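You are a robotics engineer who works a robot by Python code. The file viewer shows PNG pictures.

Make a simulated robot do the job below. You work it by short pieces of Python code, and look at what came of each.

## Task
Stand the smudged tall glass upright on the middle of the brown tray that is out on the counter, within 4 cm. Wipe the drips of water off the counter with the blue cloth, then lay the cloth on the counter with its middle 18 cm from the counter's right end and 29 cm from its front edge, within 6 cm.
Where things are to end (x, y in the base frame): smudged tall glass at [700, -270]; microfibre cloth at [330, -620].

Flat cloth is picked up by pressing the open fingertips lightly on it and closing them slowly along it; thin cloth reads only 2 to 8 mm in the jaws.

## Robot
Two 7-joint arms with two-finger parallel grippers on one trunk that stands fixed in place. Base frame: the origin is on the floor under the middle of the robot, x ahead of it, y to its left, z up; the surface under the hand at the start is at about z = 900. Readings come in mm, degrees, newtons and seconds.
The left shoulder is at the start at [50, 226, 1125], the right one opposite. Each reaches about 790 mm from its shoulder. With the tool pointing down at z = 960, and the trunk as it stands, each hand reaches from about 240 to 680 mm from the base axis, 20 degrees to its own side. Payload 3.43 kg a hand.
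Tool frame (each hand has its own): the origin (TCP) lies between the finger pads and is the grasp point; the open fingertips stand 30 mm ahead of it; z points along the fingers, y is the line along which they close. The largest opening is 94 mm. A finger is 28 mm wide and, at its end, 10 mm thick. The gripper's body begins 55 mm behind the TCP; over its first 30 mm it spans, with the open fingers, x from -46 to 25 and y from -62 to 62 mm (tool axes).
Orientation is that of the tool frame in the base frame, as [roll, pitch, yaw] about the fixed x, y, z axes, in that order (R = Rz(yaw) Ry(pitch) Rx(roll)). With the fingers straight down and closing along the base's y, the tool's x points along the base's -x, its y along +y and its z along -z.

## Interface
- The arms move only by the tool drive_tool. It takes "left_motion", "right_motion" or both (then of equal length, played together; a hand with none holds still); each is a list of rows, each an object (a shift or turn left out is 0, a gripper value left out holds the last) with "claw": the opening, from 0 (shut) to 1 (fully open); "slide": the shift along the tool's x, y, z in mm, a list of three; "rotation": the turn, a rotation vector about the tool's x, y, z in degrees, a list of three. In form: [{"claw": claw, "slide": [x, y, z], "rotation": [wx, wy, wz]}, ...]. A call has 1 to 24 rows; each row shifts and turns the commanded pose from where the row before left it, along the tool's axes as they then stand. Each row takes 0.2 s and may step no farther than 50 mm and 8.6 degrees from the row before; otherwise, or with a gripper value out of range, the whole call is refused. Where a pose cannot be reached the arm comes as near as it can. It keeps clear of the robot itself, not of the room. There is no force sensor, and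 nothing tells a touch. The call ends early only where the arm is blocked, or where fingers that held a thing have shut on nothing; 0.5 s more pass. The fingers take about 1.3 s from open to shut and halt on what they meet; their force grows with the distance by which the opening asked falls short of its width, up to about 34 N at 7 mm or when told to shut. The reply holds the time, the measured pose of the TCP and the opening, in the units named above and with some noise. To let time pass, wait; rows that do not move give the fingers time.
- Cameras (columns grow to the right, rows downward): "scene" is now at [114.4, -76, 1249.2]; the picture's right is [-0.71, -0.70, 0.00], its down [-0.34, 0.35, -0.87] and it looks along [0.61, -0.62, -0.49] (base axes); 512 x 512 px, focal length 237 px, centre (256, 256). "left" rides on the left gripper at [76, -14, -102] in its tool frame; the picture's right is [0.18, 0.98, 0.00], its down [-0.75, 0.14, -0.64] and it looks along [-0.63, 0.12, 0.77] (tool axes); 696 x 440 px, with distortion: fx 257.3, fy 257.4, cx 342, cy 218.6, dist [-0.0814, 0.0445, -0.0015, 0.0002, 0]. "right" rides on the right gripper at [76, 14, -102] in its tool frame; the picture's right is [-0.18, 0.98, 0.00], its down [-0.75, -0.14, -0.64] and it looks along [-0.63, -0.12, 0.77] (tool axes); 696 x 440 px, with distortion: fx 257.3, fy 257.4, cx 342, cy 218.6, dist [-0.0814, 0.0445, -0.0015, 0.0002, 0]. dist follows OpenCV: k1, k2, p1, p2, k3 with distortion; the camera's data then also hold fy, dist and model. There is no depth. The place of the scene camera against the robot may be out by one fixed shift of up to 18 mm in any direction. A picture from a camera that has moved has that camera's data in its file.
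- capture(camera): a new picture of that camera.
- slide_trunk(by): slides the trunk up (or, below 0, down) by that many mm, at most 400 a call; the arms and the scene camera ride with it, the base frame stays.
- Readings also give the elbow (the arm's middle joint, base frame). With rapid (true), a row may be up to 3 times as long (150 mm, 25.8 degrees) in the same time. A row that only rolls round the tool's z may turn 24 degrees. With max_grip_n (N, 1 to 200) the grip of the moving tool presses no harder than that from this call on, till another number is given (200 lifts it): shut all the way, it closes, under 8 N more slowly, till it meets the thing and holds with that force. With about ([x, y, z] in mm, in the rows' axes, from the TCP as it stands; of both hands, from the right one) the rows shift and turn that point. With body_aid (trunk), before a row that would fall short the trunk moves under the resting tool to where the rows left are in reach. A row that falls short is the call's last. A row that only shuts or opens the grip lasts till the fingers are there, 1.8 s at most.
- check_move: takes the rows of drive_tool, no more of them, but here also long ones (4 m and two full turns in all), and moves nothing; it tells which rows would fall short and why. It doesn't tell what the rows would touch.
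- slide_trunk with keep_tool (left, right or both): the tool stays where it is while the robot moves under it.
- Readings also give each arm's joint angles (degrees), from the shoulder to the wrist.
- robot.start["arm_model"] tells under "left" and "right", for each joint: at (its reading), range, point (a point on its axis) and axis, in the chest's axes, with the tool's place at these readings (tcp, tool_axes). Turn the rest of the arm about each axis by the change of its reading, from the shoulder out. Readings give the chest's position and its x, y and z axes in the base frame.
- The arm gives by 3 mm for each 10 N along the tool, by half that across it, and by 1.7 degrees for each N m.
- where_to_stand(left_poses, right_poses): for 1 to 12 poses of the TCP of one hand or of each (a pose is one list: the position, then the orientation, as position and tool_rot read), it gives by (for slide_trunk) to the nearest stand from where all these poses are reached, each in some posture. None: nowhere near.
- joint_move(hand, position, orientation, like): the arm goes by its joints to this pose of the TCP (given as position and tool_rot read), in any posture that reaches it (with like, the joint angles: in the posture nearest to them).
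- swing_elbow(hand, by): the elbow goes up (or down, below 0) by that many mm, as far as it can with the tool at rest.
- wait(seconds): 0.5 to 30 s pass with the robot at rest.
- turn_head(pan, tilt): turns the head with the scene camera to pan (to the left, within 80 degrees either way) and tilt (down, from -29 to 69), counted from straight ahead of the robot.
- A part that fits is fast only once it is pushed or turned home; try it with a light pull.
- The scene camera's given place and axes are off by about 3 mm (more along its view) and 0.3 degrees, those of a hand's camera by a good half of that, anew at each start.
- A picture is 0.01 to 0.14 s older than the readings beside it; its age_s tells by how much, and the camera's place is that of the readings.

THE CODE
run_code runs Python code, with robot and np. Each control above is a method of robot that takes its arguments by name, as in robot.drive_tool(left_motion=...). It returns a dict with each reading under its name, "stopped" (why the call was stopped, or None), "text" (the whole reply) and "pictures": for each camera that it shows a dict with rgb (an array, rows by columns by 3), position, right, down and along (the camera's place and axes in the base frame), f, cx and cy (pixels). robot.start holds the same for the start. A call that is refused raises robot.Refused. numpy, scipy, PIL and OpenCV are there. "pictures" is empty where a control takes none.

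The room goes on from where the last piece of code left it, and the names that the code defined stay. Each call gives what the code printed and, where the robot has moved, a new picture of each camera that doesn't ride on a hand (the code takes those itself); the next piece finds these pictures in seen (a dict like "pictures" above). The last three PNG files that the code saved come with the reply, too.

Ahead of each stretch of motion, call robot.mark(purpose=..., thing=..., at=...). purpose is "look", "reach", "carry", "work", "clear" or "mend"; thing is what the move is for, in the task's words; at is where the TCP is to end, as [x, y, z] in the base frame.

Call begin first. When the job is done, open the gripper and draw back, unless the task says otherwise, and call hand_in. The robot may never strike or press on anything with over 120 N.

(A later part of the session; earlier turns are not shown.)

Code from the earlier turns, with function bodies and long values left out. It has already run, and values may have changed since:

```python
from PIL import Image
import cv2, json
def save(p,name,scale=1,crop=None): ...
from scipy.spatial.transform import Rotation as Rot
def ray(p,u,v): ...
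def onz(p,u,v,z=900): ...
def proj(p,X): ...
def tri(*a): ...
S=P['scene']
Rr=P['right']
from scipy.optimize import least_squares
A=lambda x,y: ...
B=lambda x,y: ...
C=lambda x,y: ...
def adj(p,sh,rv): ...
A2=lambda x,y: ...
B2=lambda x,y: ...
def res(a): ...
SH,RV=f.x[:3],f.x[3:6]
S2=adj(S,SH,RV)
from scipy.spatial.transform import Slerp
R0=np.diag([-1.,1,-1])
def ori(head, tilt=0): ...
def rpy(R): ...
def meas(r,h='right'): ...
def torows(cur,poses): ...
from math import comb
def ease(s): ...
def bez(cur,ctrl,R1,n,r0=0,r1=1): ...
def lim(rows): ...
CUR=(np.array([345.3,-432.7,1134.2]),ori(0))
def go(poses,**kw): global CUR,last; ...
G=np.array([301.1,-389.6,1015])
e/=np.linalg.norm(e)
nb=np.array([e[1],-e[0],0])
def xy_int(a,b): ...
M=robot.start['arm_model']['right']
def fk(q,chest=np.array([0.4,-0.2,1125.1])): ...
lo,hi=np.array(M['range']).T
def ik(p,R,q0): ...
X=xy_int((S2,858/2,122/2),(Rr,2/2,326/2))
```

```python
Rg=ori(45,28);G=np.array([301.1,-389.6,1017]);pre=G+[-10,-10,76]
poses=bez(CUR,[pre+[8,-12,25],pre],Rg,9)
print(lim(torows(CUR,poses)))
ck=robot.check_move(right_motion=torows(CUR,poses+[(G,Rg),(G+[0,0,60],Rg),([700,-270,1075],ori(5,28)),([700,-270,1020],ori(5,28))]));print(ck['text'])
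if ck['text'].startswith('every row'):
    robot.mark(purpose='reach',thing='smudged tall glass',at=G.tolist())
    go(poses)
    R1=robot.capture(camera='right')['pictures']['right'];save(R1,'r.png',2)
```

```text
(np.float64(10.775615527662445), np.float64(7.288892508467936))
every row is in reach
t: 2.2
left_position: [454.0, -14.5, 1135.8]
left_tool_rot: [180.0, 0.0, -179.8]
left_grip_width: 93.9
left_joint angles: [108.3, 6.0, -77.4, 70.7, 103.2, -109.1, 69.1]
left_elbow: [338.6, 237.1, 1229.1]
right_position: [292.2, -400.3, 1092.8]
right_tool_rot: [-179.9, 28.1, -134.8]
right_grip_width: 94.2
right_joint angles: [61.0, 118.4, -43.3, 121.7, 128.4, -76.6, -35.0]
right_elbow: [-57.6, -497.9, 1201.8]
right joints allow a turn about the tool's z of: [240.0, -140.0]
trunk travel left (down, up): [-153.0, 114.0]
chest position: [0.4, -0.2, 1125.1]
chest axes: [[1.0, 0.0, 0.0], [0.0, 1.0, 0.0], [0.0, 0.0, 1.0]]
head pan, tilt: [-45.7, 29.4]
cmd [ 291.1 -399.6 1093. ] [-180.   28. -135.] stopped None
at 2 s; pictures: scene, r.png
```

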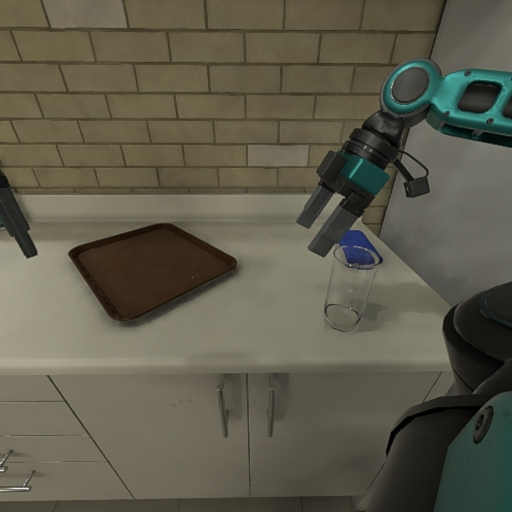

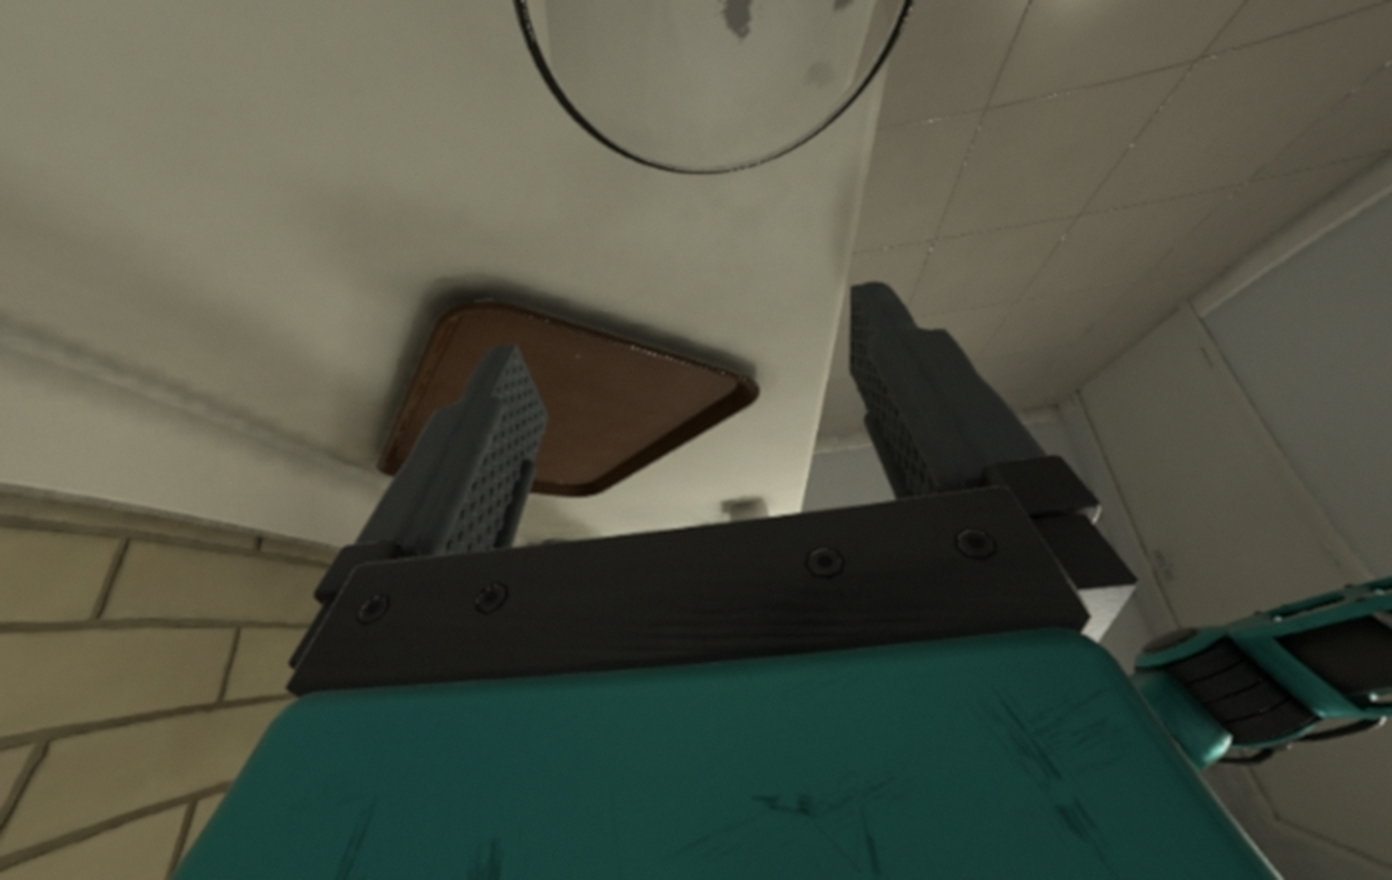

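```python
def scene(n=1):
    ps=[robot.capture(camera='scene')['pictures']['scene'] for _ in range(n)]
    p=adj(ps[-1],SH,RV);p['rgb']=np.mean([q['rgb'] for q in ps],0);return p
S3=scene(6)
save(S3,'a.png',6,(260,210,460,380))
save(S,'b.png',6,(260,210,460,380))
d=np.asarray(S3['rgb'],float)-np.asarray(seen['scene']['rgb'],float)
print(np.abs(d[240:340,310:390]).max())
im=np.clip((S3['rgb']-85)*4,0,255);save({'rgb':im},'c.png',3,(0,200,460,380))
```

```text
3.5
at 2 s; pictures: a.png, b.png, c.png
```

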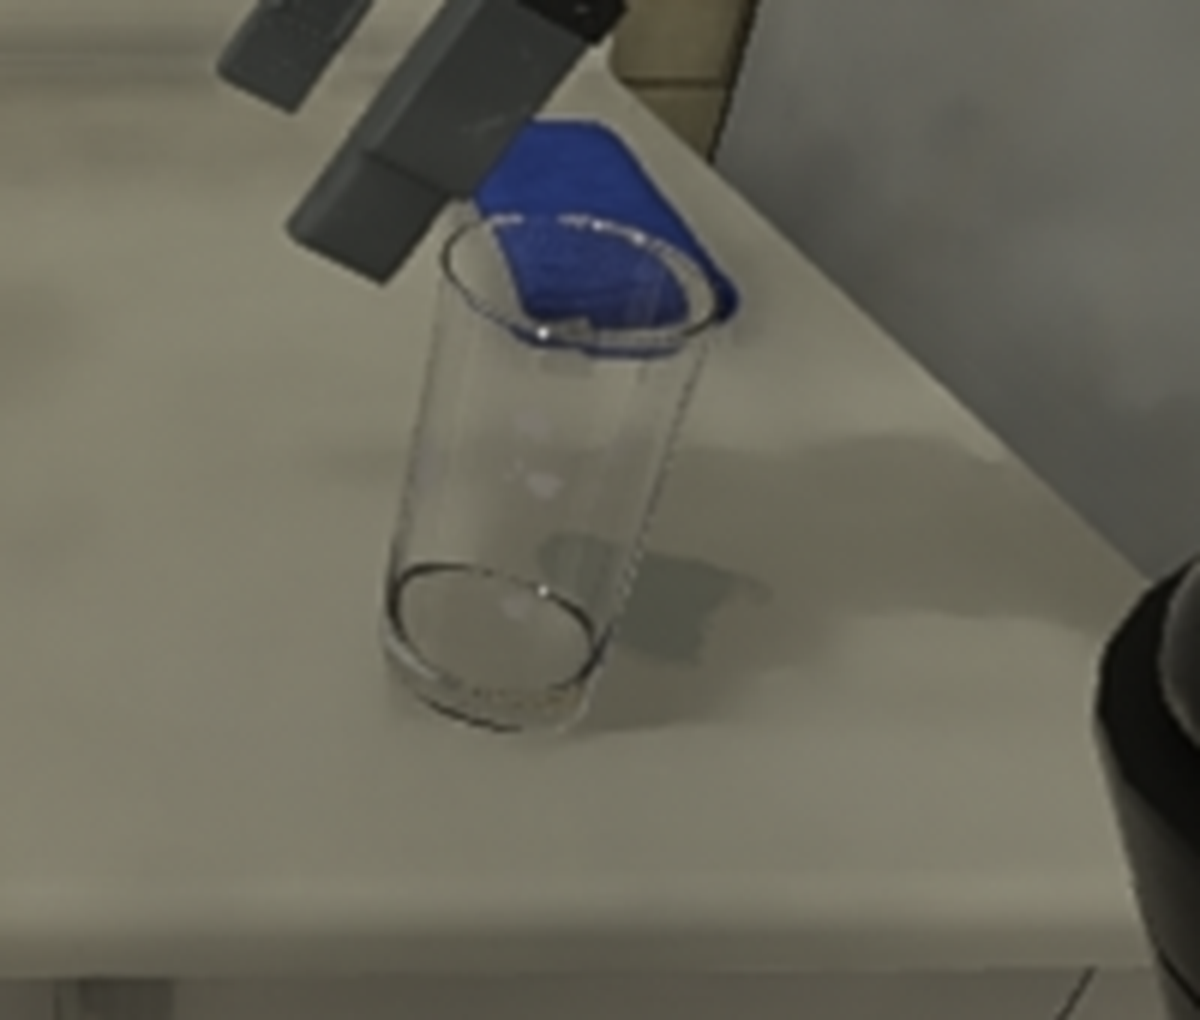

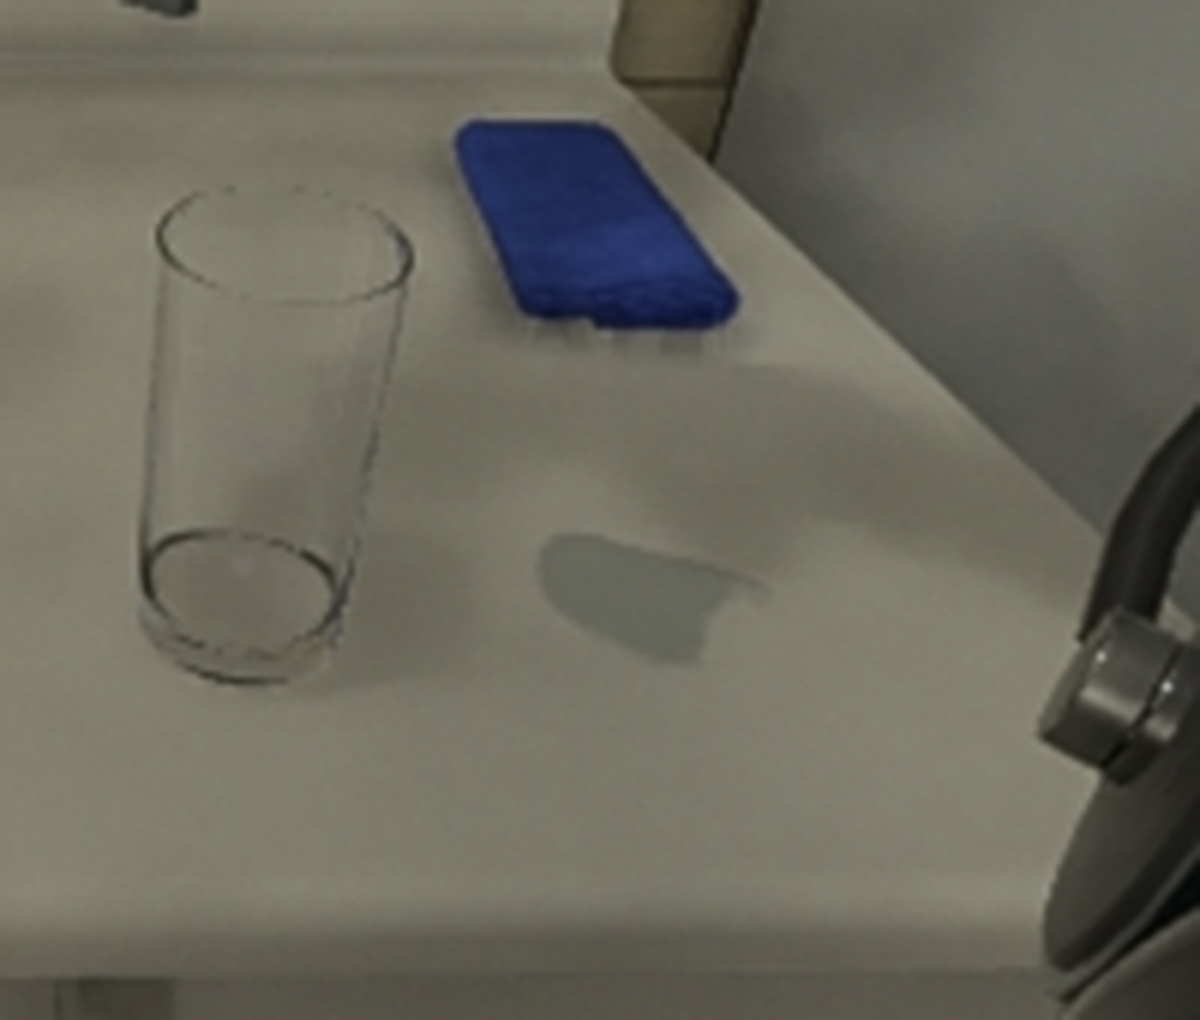

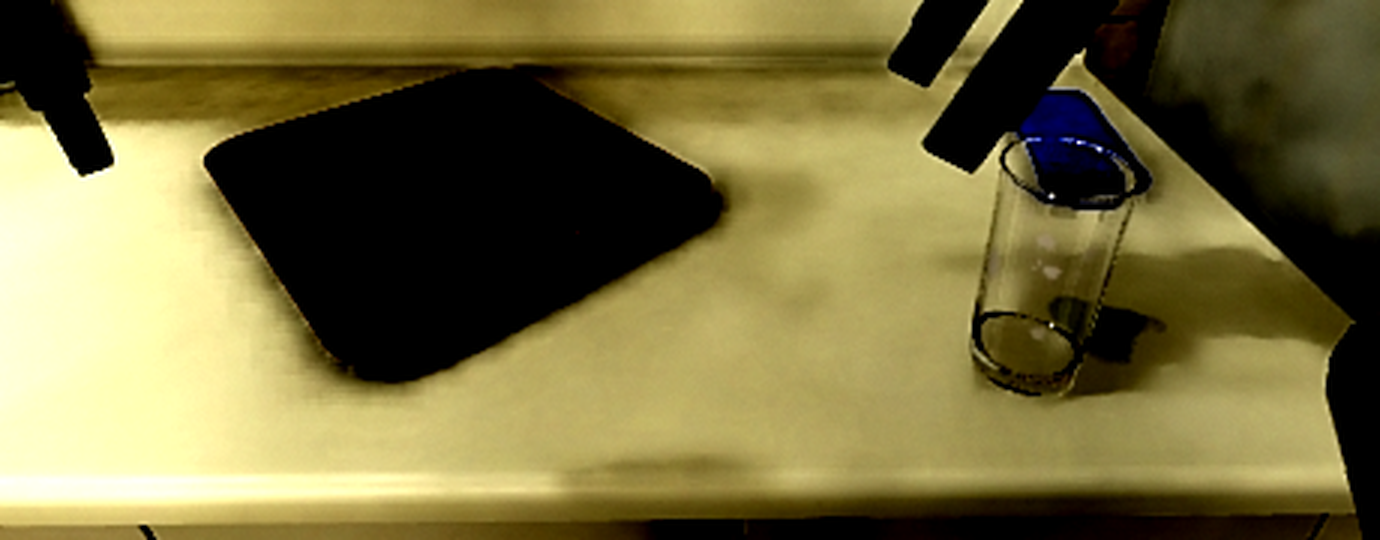

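```python
A3=lambda x,y:(260+x/6,210+y/6)
rimS3=[A3(*q) for q in[(444,260),(462,230),(510,218),(580,219),(640,237),(700,272),(718,305),(690,336),(620,347),(543,332),(470,297)]]
rimR1=[(x/2,y/2) for x,y in[(519,3),(535,55),(570,111),(630,156),(705,173),(780,155),(850,100),(890,45),(908,3)]]
inS3=[A3(*q) for q in[(393,605),(410,573),(455,566),(543,592),(590,628),(585,675),(520,697),(450,680)]]
def circ(p,pts,z):
    X=np.array([onz(p,*q,z) for q in pts])[:,:2]
    f=least_squares(lambda a:np.linalg.norm(X-a[:2],axis=1)-a[2],[*X.mean(0),35]);return f.x,np.abs(f.fun).max().round(1)
for z in(1038,1042,1046): print(z,circ(S3,rimS3,z),circ(R1,rimR1,z))
print(circ(S3,inS3,913))
G=np.r_[circ(R1,rimR1,1042)[0][:2],1017]
for hd in(45,60,75):
    q=np.array(last['right_joint angles']);cur=CUR;s=''
    for tg in[(G,ori(hd,28)),(np.array([700,-270,1060]),ori(5,28))]:
        for p,R in bez(cur,[tg[0]],tg[1],8): q,er=ik(p,R,q)
        cur=tg;el=fk(q)[2][3];s+=f' | {q.round().astype(int)} {er:.0f} e={el@e:.0f} z={el[2]:.0f}'
    print(hd,s)
print(np.dot(last['right_elbow'],e))
```

```text
1038 (array([ 234.9, -437.1,   36. ]), np.float64(1.2)) (array([ 234.8, -426.3,   36.5]), np.float64(0.3))
1042 (array([ 232.4, -429.6,   35.2]), np.float64(1.2)) (array([ 233.4, -428. ,   35.2]), np.float64(0.3))
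1046 (array([ 229.9, -422.1,   34.5]), np.float64(1.2)) (array([ 232.1, -429.6,   33.8]), np.float64(0.3))
(array([ 233.9, -430.6,   30. ]), np.float64(2.0))
45  | [ 68 132 -68 128 126 -67 -52] 0 e=-414 z=1202 | [ 91  24 -63  42  64 -81  10] 0 e=4 z=1139
60  | [ 69 127 -67 124 129 -75 -65] 0 e=-411 z=1194 | [ 92  24 -65  42  66 -81  10] 0 e=2 z=1142
75  | [ 68 122 -66 120 130 -82 -78] 0 e=-406 z=1188 | [ 92  24 -67  42  68 -80  10] 0 e=1 z=1144
-391.7992675636178
at 2 s; pictures: none, as the robot has not moved
```

```python
X,r=tri((S2,616/2,334/2),(Rr,218/2,733/2));print(X,r,X@nb)
X,r=tri((S2,667/2,336/2),(Rr,35/2,693/2));print(X,r,X@nb)
G=np.array([233.2,-428.5,1017]);pre=G+[0,0,80]
def ikz(p,R,q0,ez):
    def r(q):
        a,b,pt=fk(q);return np.r_[a-p,np.degrees(Rot.from_matrix(b.T@R).as_rotvec())*3,0.3*(pt[3][2]-ez)]
    f=least_squares(r,np.clip(q0,lo+.1,hi-.1),bounds=(lo,hi));return f.x,np.abs(f.fun[:6]).max()
q0=np.array(last['right_joint angles']);print(fk(q0)[0],fk(q0)[2][3])
for hd in(45,70,90,110):
  for ez in(1200,1240,1270,1300):
    q1,er=ikz(pre,ori(hd,28),q0,ez);q=q1
    zs=[fk(q0+(q1-q0)*s)[0][2] for s in np.linspace(0,1,11)]
    for p,R in bez((pre,ori(hd,28)),[G],ori(hd,28),5): q,er2=ik(p,R,q)
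    el=fk(q)[2][3];qg=q
    for p,R in bez((G,ori(hd,28)),[G+[0,0,90],[700,-270,1100],[700,-270,1020]],ori(5,28),16): q,er3=ik(p,R,q)
    print(hd,ez,q1.round(),round(er,1),'minz',round(min(zs)),'e',round(fk(q1)[2][3]@e),'|',qg.round(),round(el@e),'|',q.round(),round(er3))
```

```text
[ 594.7 -823.6 1097.5] [0.7, 0.7] 1003.3507375805088
[ 514.8 -864.4 1097. ] [4.0, 4.0] 976.0111206433122
[ 291.4 -400.  1092.5] [ -58.3 -499.6 1202. ]
45 1200 [ 70. 130. -52. 122. 133. -81. -45.] 0.0 minz 1092 e -413 | [ 71. 131. -69. 128. 125. -69. -51.] -416 | [ 84.  24. -57.  46.  59. -80.  10.] 0
45 1240 [ 60. 135. -50. 122. 139. -75. -52.] 0.0 minz 1092 e -403 | [ 60. 134. -65. 128. 131. -62. -56.] -406 | [-66. 147.  53.  63. 109. -47.  20.] 21
45 1270 [ 53. 140. -49. 122. 144. -71. -58.] 0.0 minz 1091 e -390 | [ 53. 137. -63. 128. 136. -58. -61.] -393 | [-66. 147.  53.  63. 109. -47.  20.] 21
45 1300 [ 46. 144. -49. 122. 150. -67. -64.] 0.0 minz 1088 e -372 | [ 45. 140. -61. 128. 143. -54. -67.] -377 | [-66. 147.  53.  63. 109. -47.  20.] 21
70 1200 [ 66. 123. -50. 115. 137. -91. -68.] 0.0 minz 1092 e -404 | [ 66. 125. -66. 121. 131. -79. -75.] -407 | [ 85.  25. -58.  46.  60. -80.  10.] 0
70 1240 [ 55. 129. -47. 115. 142. -86. -75.] 0.0 minz 1091 e -395 | [ 55. 128. -61. 121. 136. -73. -80.] -397 | [-66. 147.  53.  63. 109. -47.  20.] 21
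70 1270 [ 47. 134. -46. 115. 147. -82. -80.] 0.0 minz 1088 e -383 | [ 48. 131. -59. 121. 140. -69. -85.] -386 | [-66. 147.  53.  63. 109. -47.  20.] 21
70 1300 [ 40. 138. -45. 115. 153. -78. -87.] 0.0 minz 1086 e -366 | [ 40. 134. -57. 121. 146. -65. -90.] -370 | [-66. 147.  53.  63. 109. -47.  20.] 21
90 1200 [  61.  117.  -45.  111.  137. -100.  -84.] 0.0 minz 1091 e -392 | [ 61. 119. -61. 116. 132. -87. -91.] -395 | [ 85.  25. -57.  46.  59. -80.  10.] 0
90 1240 [ 49. 124. -42. 111. 142. -94. -91.] 0.0 minz 1089 e -384 | [ 50. 123. -56. 116. 136. -82. -96.] -386 | [-66. 147.  53.  63. 109. -47.  20.] 21
90 1270 [ 42. 129. -40. 111. 147. -90. -96.] 0.0 minz 1087 e -373 | [  42.  126.  -53.  116.  140.  -78. -100.] -375 | [-66. 147.  53.  63. 109. -47.  20.] 21
90 1300 [  35.  134.  -40.  111.  152.  -86. -103.] 0.0 minz 1085 e -356 | [  34.  129.  -51.  116.  145.  -74. -105.] -360 | [-66. 147.  53.  63. 109. -47.  20.] 21
110 1200 [  53.  112.  -38.  108.  136. -108.  -99.] 0.0 minz 1089 e -377 | [  53.  114.  -54.  113.  131.  -94. -107.] -381 | [ 84.  24. -55.  46.  57. -80.  10.] 0
110 1240 [  42.  119.  -34.  108.  141. -102. -106.] 0.0 minz 1088 e -371 | [  42.  118.  -48.  113.  134.  -90. -111.] -372 | [-66. 147.  53.  63. 109. -47.  20.] 21
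110 1270 [  35.  125.  -33.  108.  145.  -98. -111.] 0.0 minz 1086 e -360 | [  35.  122.  -45.  113.  138.  -86. -115.] -362 | [-66. 147.  53.  63. 109. -47.  20.] 21
110 1300 [  28.  131.  -34.  108.  149.  -94. -118.] 0.0 minz 1084 e -344 | [  27.  126.  -43.  113.  142.  -82. -119.] -348 | [-66. 147.  53.  63. 109. -47.  20.] 21
at 2 s; pictures: none, as the robot has not moved
```

```python
Rg=ori(100,28);pre=G+[2,-10,76]
poses=bez(CUR,[(CUR[0]+pre)/2+[0,0,12],pre],Rg,9)
print(lim(torows(CUR,poses)))
ck=robot.check_move(right_motion=torows(CUR,poses+[(G,Rg),(G+[0,0,60],Rg),([700,-270,1075],ori(10,28)),([700,-270,1020],ori(10,28))]));print(ck['text'])
if ck['text'].startswith('every row'):
    robot.mark(purpose='reach',thing='smudged tall glass',at=G.tolist())
    go(poses);print('elbow e',np.dot(last['right_elbow'],e))
    R2=robot.capture(camera='right')['pictures']['right']
    def overlay(p,Xs,name,scale=2,crop=None):
        im=Image.fromarray(np.asarray(p['rgb']).astype(np.uint8));c=crop or (0,0,im.width,im.height);im=im.crop(c)
        im=np.array(im.resize((int(im.width*scale),int(im.height*scale)),Image.LANCZOS))
        for u,v in (proj(p,Xs)-c[:2])*scale: cv2.circle(im,(int(u),int(v)),2,(255,0,0),-1)
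        Image.fromarray(im).save(name)
    ring=lambda c,r,z:np.array([[c[0]+r*np.cos(a),c[1]+r*np.sin(a),z] for a in np.linspace(0,6.283,24)])
    overlay(R2,ring(G,35,1042),'r.png')
```

```text
(np.float64(9.623147146334198), np.float64(7.619771190790442))
every row is in reach
t: 4.5
left_position: [454.1, -14.4, 1135.7]
left_tool_rot: [180.0, 0.0, -179.8]
left_grip_width: 93.9
left_joint angles: [108.3, 6.0, -77.4, 70.7, 103.2, -109.1, 69.1]
left_elbow: [338.6, 237.1, 1229.1]
right_position: [235.5, -438.5, 1092.7]
right_tool_rot: [179.9, 27.9, -79.9]
right_grip_width: 94.2
right_joint angles: [66.6, 110.8, -48.5, 107.3, 133.2, -108.0, -90.1]
right_elbow: [-30.0, -516.8, 1175.9]
right joints allow a turn about the tool's z of: [300.0, -80.0]
trunk travel left (down, up): [-153.0, 114.0]
chest position: [0.4, -0.2, 1125.1]
chest axes: [[1.0, 0.0, 0.0], [0.0, 1.0, 0.0], [0.0, 0.0, 1.0]]
head pan, tilt: [-45.7, 29.4]
cmd [ 235.2 -438.5 1093. ] [180.  28. -80.] stopped None
elbow e -385.5422259708568
at 4 s; pictures: scene, r.png
```

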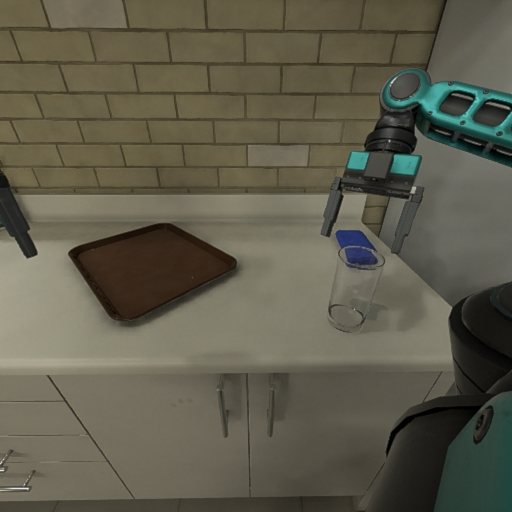

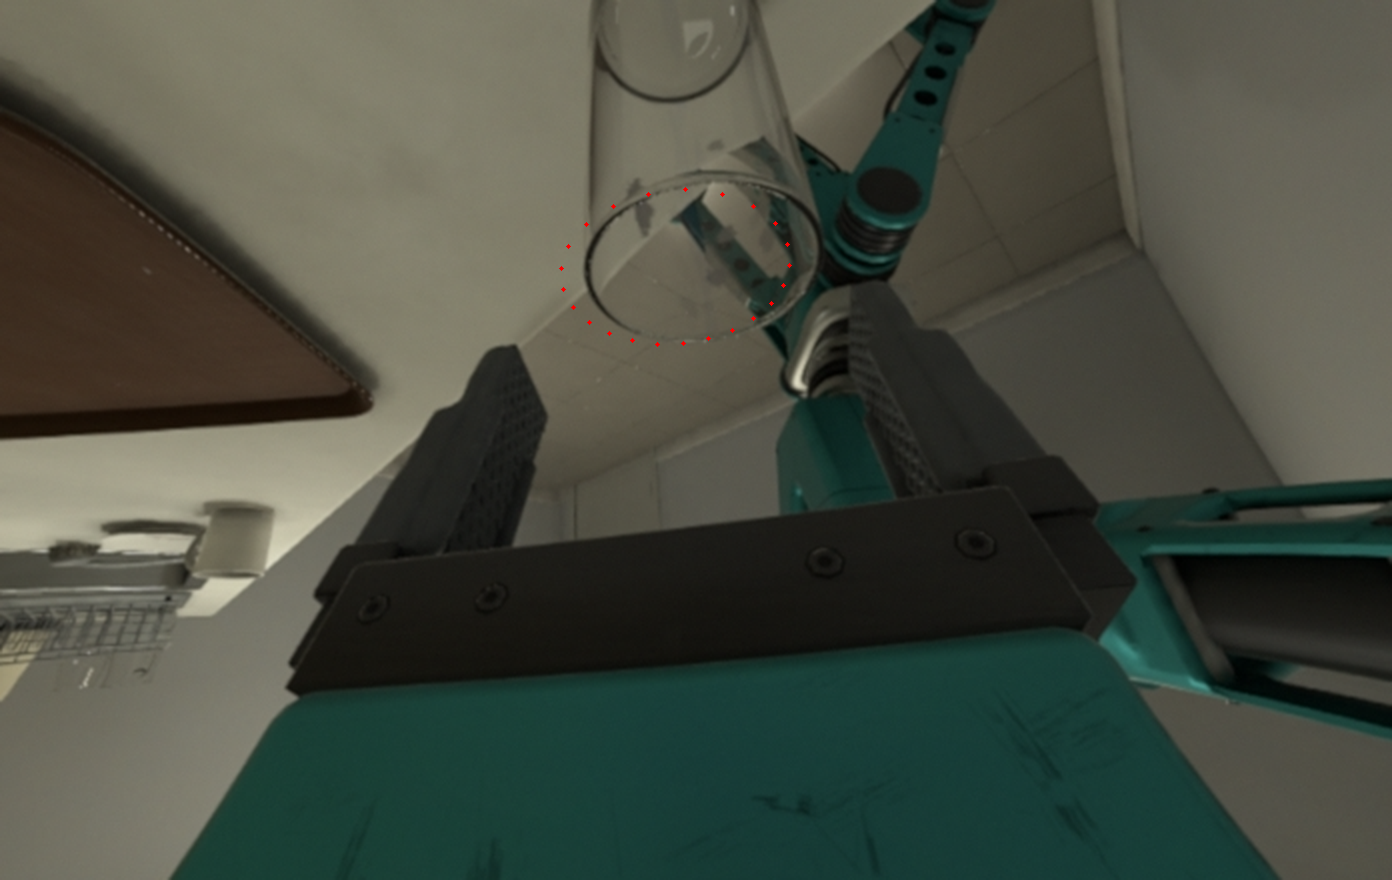

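```python
r=robot.wait(seconds=0.5);print(r['t'])
R3=robot.capture(camera='right')['pictures']['right']
rimR2=[(x/2,y/2) for x,y in[(588,268),(598,230),(630,203),(700,181),(760,183),(800,205),(820,245),(805,290),(765,322),(700,340),(640,333),(602,305)]]
for z in(1040,1042,1044):print(z,circ(R2,rimR2,z))
c=circ(R2,rimR2,1042)[0]
overlay(R3,np.r_[ring(c,35,1042),ring(c,30,913)],'r.png',4,(240,0,480,220))
S4=scene(2);overlay(S4,np.r_[ring(c,35,1042),ring(c,30,913)],'a.png',6,(290,210,440,350))
```

```text
5.0
1040 (array([ 224.4, -428.5,   36.2]), np.float64(0.8))
1042 (array([ 224.8, -430.9,   35.5]), np.float64(0.8))
1044 (array([ 225.1, -433.3,   34.8]), np.float64(0.8))
at 5 s; pictures: scene, r.png, a.png
```

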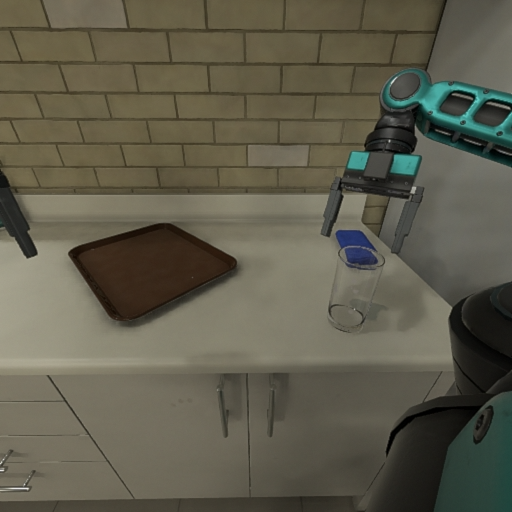

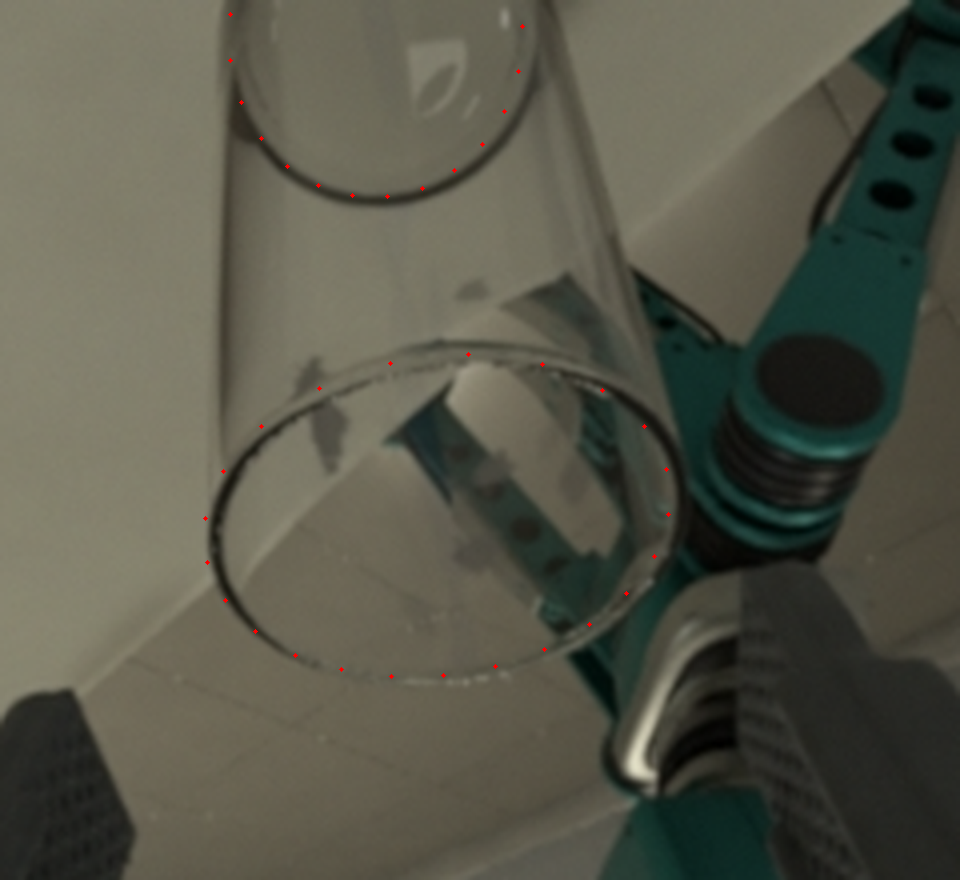

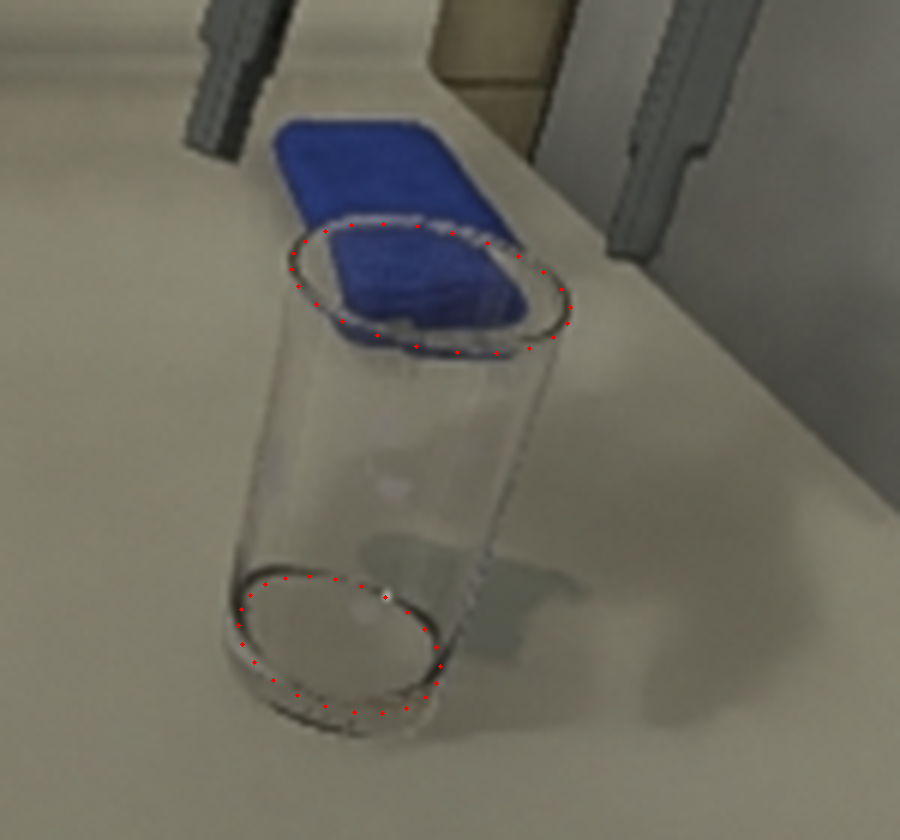

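```python
G=np.array([223.8,-431.8,1017])
poses=bez(CUR,[G+[0,-3,72],G+[0,0,55],G],Rg,7)
robot.mark(purpose='reach',thing='smudged tall glass',at=G.tolist())
go(poses);print('elbow e',np.dot(last['right_elbow'],e))
R4=robot.capture(camera='right')['pictures']['right'];overlay(R4,np.r_[ring(G,35,1042),ring(G,30,913)],'r.png')
```

```text
t: 6.7
left_position: [454.1, -14.5, 1135.7]
left_tool_rot: [180.0, 0.0, -179.8]
left_grip_width: 93.9
left_joint angles: [108.3, 6.0, -77.4, 70.7, 103.2, -109.1, 69.1]
left_elbow: [338.6, 237.1, 1229.1]
right_position: [223.8, -431.5, 1016.7]
right_tool_rot: [179.9, 27.9, -80.0]
right_grip_width: 94.2
right_joint angles: [66.4, 116.2, -63.9, 115.0, 129.0, -94.2, -97.9]
right_elbow: [-52.1, -505.5, 1179.3]
right joints allow a turn about the tool's z of: [300.0, -80.0]
trunk travel left (down, up): [-153.0, 114.0]
chest position: [0.4, -0.2, 1125.1]
chest axes: [[1.0, 0.0, 0.0], [0.0, 1.0, 0.0], [0.0, 0.0, 1.0]]
head pan, tilt: [-45.7, 29.4]
cmd [ 223.8 -431.8 1017. ] [180.  28. -80.] stopped None
elbow e -393.25453478154463
at 7 s; pictures: scene, r.png
```

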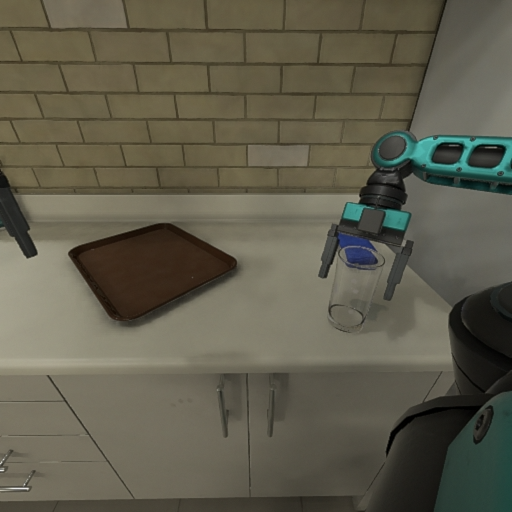

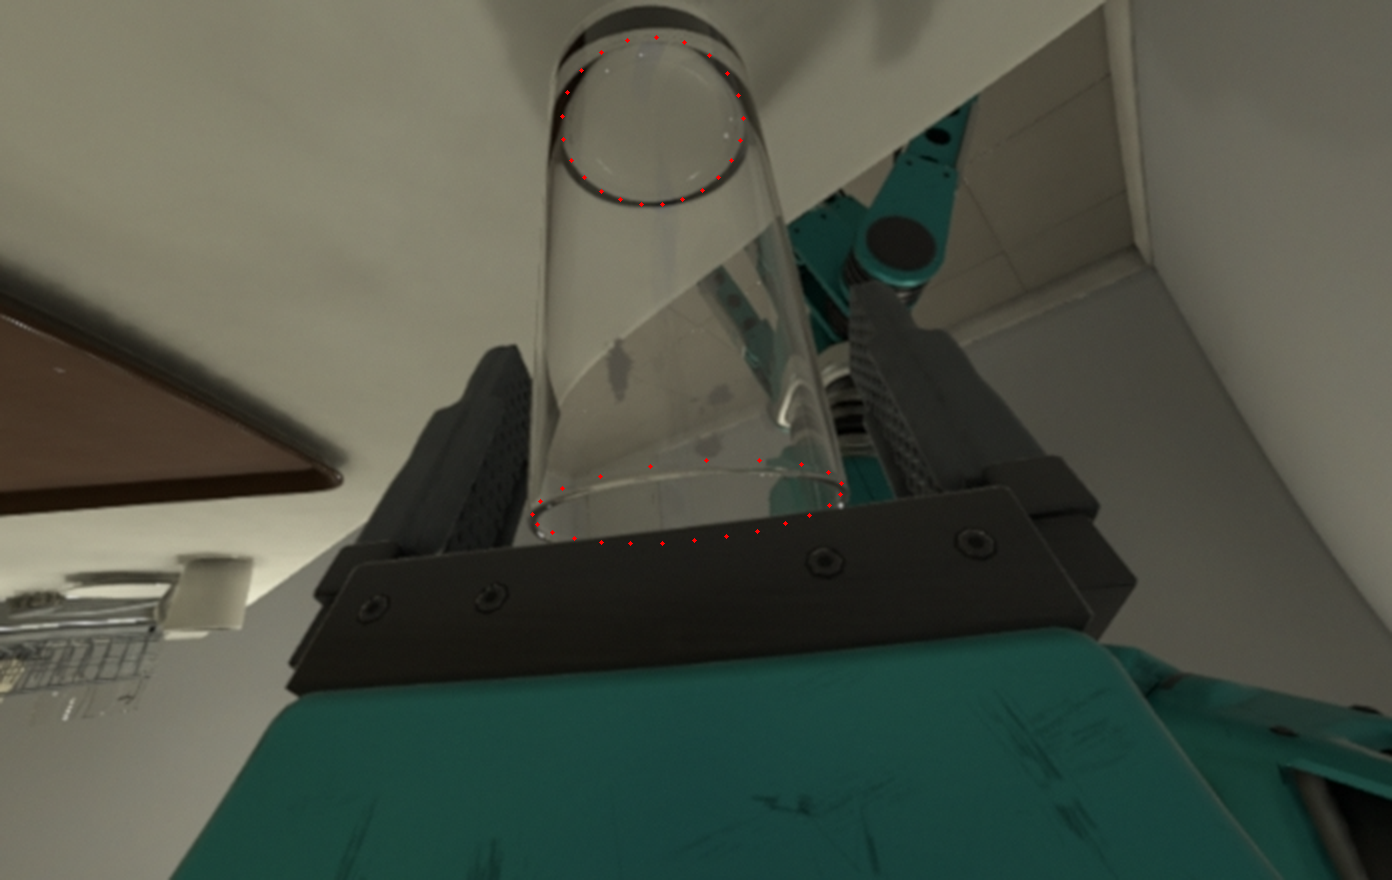

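```python
go([(CUR[0],CUR[1],0)],max_grip_n=16)
R5=robot.capture(camera='right')['pictures']['right'];overlay(R5,np.r_[ring(G,35,1043),ring(G,30,913)],'r.png')
T=np.array([700,-270,1020.5]);Rp=ori(10,28)
poses=bez(CUR,[G+[0,0,110],G+[90,30,90],T+[-40,-14,95],T+[0,0,22]],Rp,18,0.06,0.92)
print(np.array([p[0] for p in poses]),lim(torows(CUR,poses)))
print(robot.check_move(right_motion=torows(CUR,poses))['text'])
```

```text
t: 8.4
left_position: [454.1, -14.5, 1135.7]
left_tool_rot: [180.0, 0.0, -179.8]
left_grip_width: 93.9
left_joint angles: [108.3, 5.9, -77.4, 70.7, 103.2, -109.1, 69.1]
left_elbow: [338.6, 237.1, 1229.1]
right_position: [224.1, -431.4, 1016.7]
right_tool_rot: [179.8, 27.9, -80.0]
right_grip_width: 74.9
right_joint angles: [66.4, 116.2, -63.8, 115.0, 128.9, -94.2, -97.8]
right_elbow: [-54.4, -503.9, 1180.1]
right joints allow a turn about the tool's z of: [300.0, -80.0]
trunk travel left (down, up): [-153.0, 114.0]
chest position: [0.4, -0.2, 1125.1]
chest axes: [[1.0, 0.0, 0.0], [0.0, 1.0, 0.0], [0.0, 0.0, 1.0]]
head pan, tilt: [-45.7, 29.4]
cmd [ 223.8 -431.8 1017. ] [180.  28. -80.] stopped None
[[ 224.9 -431.4 1035.1]
 [ 231.1 -429.3 1056.8]
 [ 247.5 -423.8 1076.9]
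 [ 273.2 -415.2 1090.3]
 [ 303.7 -404.9 1098. ]
 [ 337.1 -393.6 1102.2]
 [ 372.3 -381.6 1104.1]
 [ 408.7 -369.3 1104.4]
 [ 445.6 -356.8 1103.4]
 [ 482.4 -344.3 1101.4]
 [ 518.6 -332.  1098.3]
 [ 553.7 -320.  1094.3]
 [ 586.9 -308.7 1089.2]
 [ 617.8 -298.2 1083. ]
 [ 645.5 -288.7 1075.5]
 [ 669.4 -280.5 1066.5]
 [ 688.2 -274.1 1055.5]
 [ 700.  -270.  1042.5]] (np.float64(38.96931614745119), np.float64(7.249359282033137))
every row is in reach
at 8 s; pictures: scene, r.png
```

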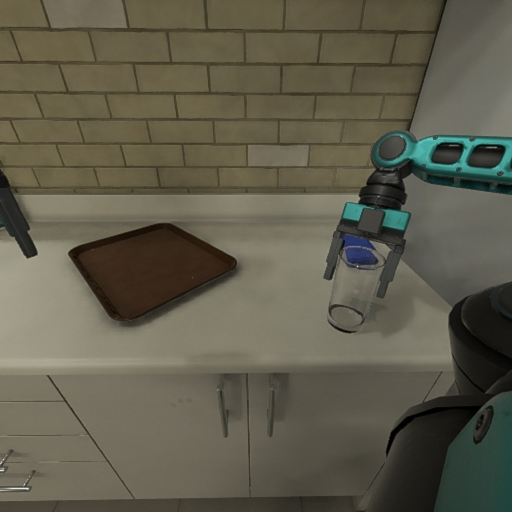

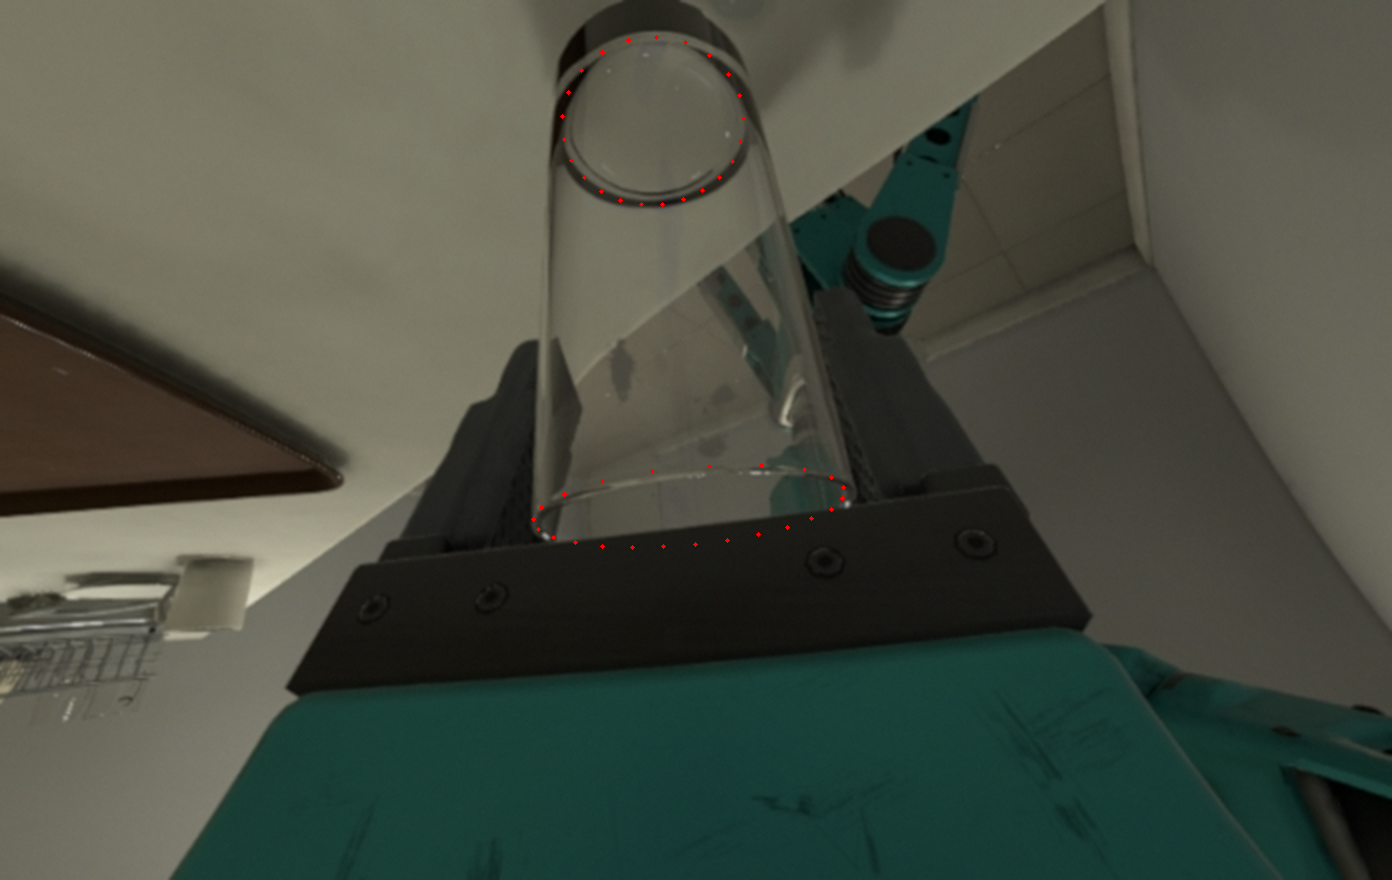

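```python
robot.mark(purpose='carry',thing='smudged tall glass',at=T.tolist())
go(poses[:2])
R6=robot.capture(camera='right')['pictures']['right'];dz=CUR[0][2]-1017
overlay(R6,np.r_[ring(CUR[0],35,1043+dz),ring(CUR[0],30,913+dz)],'r.png')
```

```text
t: 9.3
left_position: [454.1, -14.6, 1135.7]
left_tool_rot: [180.0, 0.0, -179.8]
left_grip_width: 93.9
left_joint angles: [108.3, 5.9, -77.4, 70.7, 103.2, -109.2, 69.1]
left_elbow: [338.6, 237.1, 1229.1]
right_position: [231.9, -428.1, 1056.3]
right_tool_rot: [179.9, 27.8, -81.1]
right_grip_width: 74.9
right_joint angles: [66.7, 114.0, -55.6, 112.8, 131.8, -100.3, -91.8]
right_elbow: [-46.2, -512.3, 1180.1]
right joints allow a turn about the tool's z of: [300.0, -90.0]
trunk travel left (down, up): [-153.0, 114.0]
chest position: [0.5, -0.3, 1125.1]
chest axes: [[1.0, 0.0, -0.0001], [0.0, 1.0, 0.0002], [0.0001, -0.0002, 1.0]]
head pan, tilt: [-45.7, 29.4]
cmd [ 231.1 -429.3 1056.8] [180.   28.  -81.3] stopped None
at 9 s; pictures: scene, r.png
```

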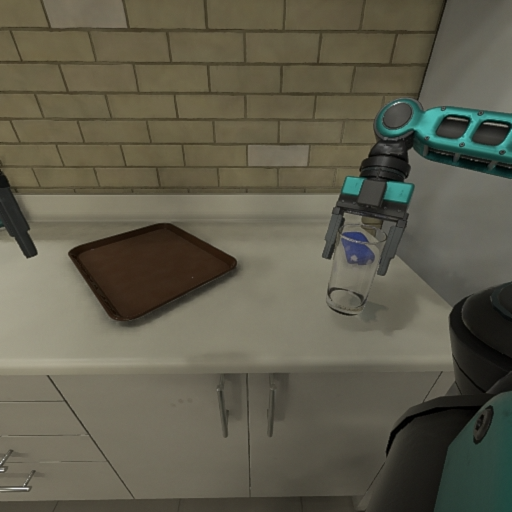

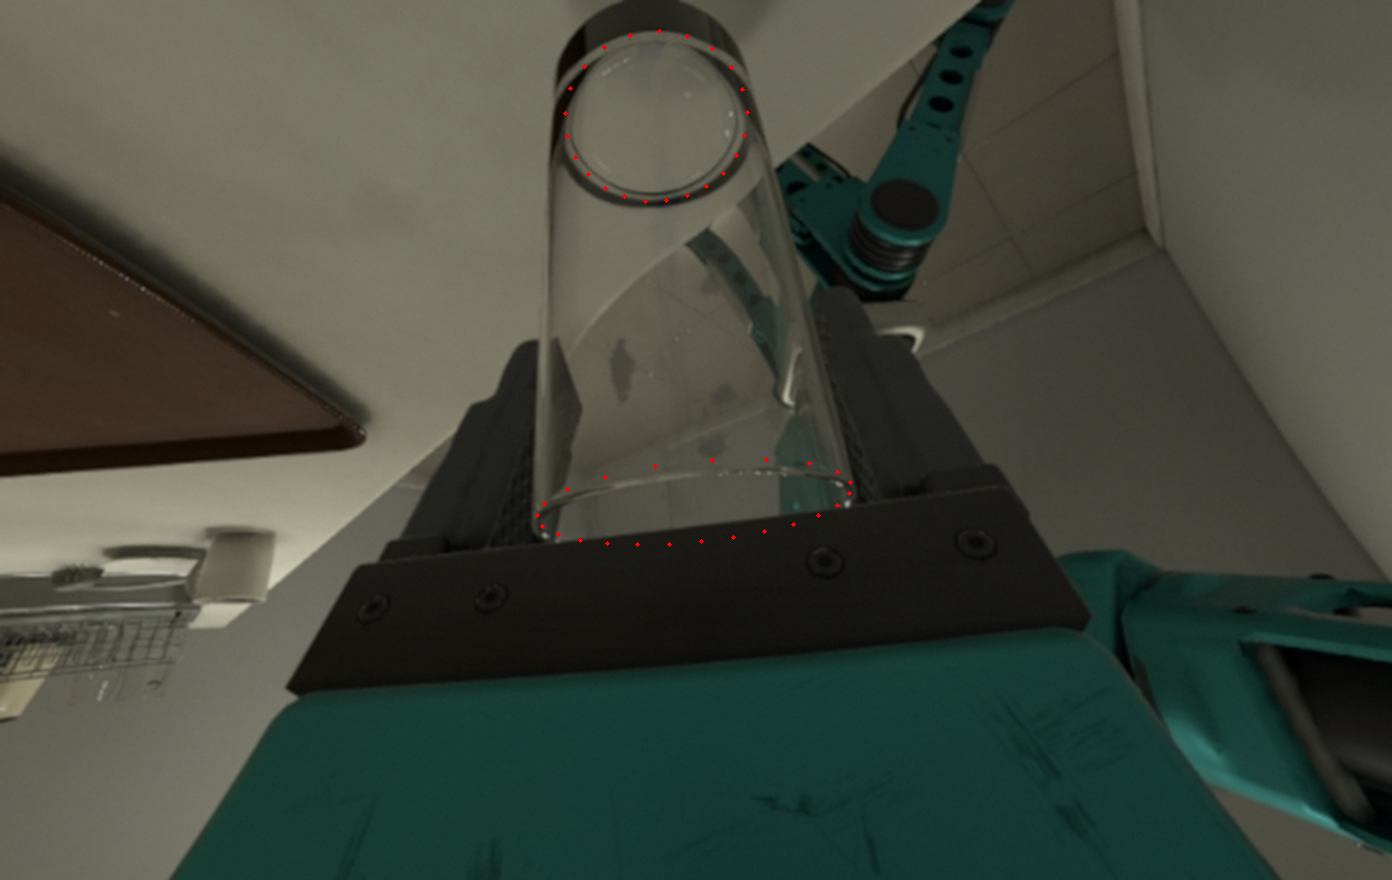

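```python
go(poses[2:])
R7=robot.capture(camera='right')['pictures']['right'];pm=meas(last)[0];dz=pm[2]-1016.7
overlay(R7,np.r_[ring(pm,35,1043+dz),ring(pm,30,913+dz)],'r.png')
L7=robot.capture(camera='left')['pictures']['left'];save(L7,'l.png',2)
S7=scene(4);save(S7,'a.png',3,(0,150,460,390))
```

```text
t: 13.4
left_position: [454.3, -14.6, 1135.6]
left_tool_rot: [180.0, 0.0, -179.8]
left_grip_width: 93.9
left_joint angles: [108.2, 6.0, -77.5, 70.9, 103.2, -109.1, 69.2]
left_elbow: [336.5, 237.0, 1223.0]
right_position: [699.5, -269.1, 1041.1]
right_tool_rot: [179.9, 27.8, -170.0]
right_grip_width: 74.8
right_joint angles: [86.0, 23.5, -53.7, 43.1, 59.4, -82.2, 2.9]
right_elbow: [337.4, -328.1, 1119.7]
right joints allow a turn about the tool's z of: [170.0, -170.0]
trunk travel left (down, up): [-153.0, 114.0]
chest position: [-0.1, 0.5, 1126.5]
chest axes: [[1.0, 0.0, -0.0003], [0.0, 1.0, 0.0001], [0.0003, -0.0001, 1.0]]
head pan, tilt: [-45.7, 29.4]
cmd [ 700.  -270.  1042.5] [-180.   28. -170.] stopped None
at 13 s; pictures: scene, r.png, l.png, a.png
```

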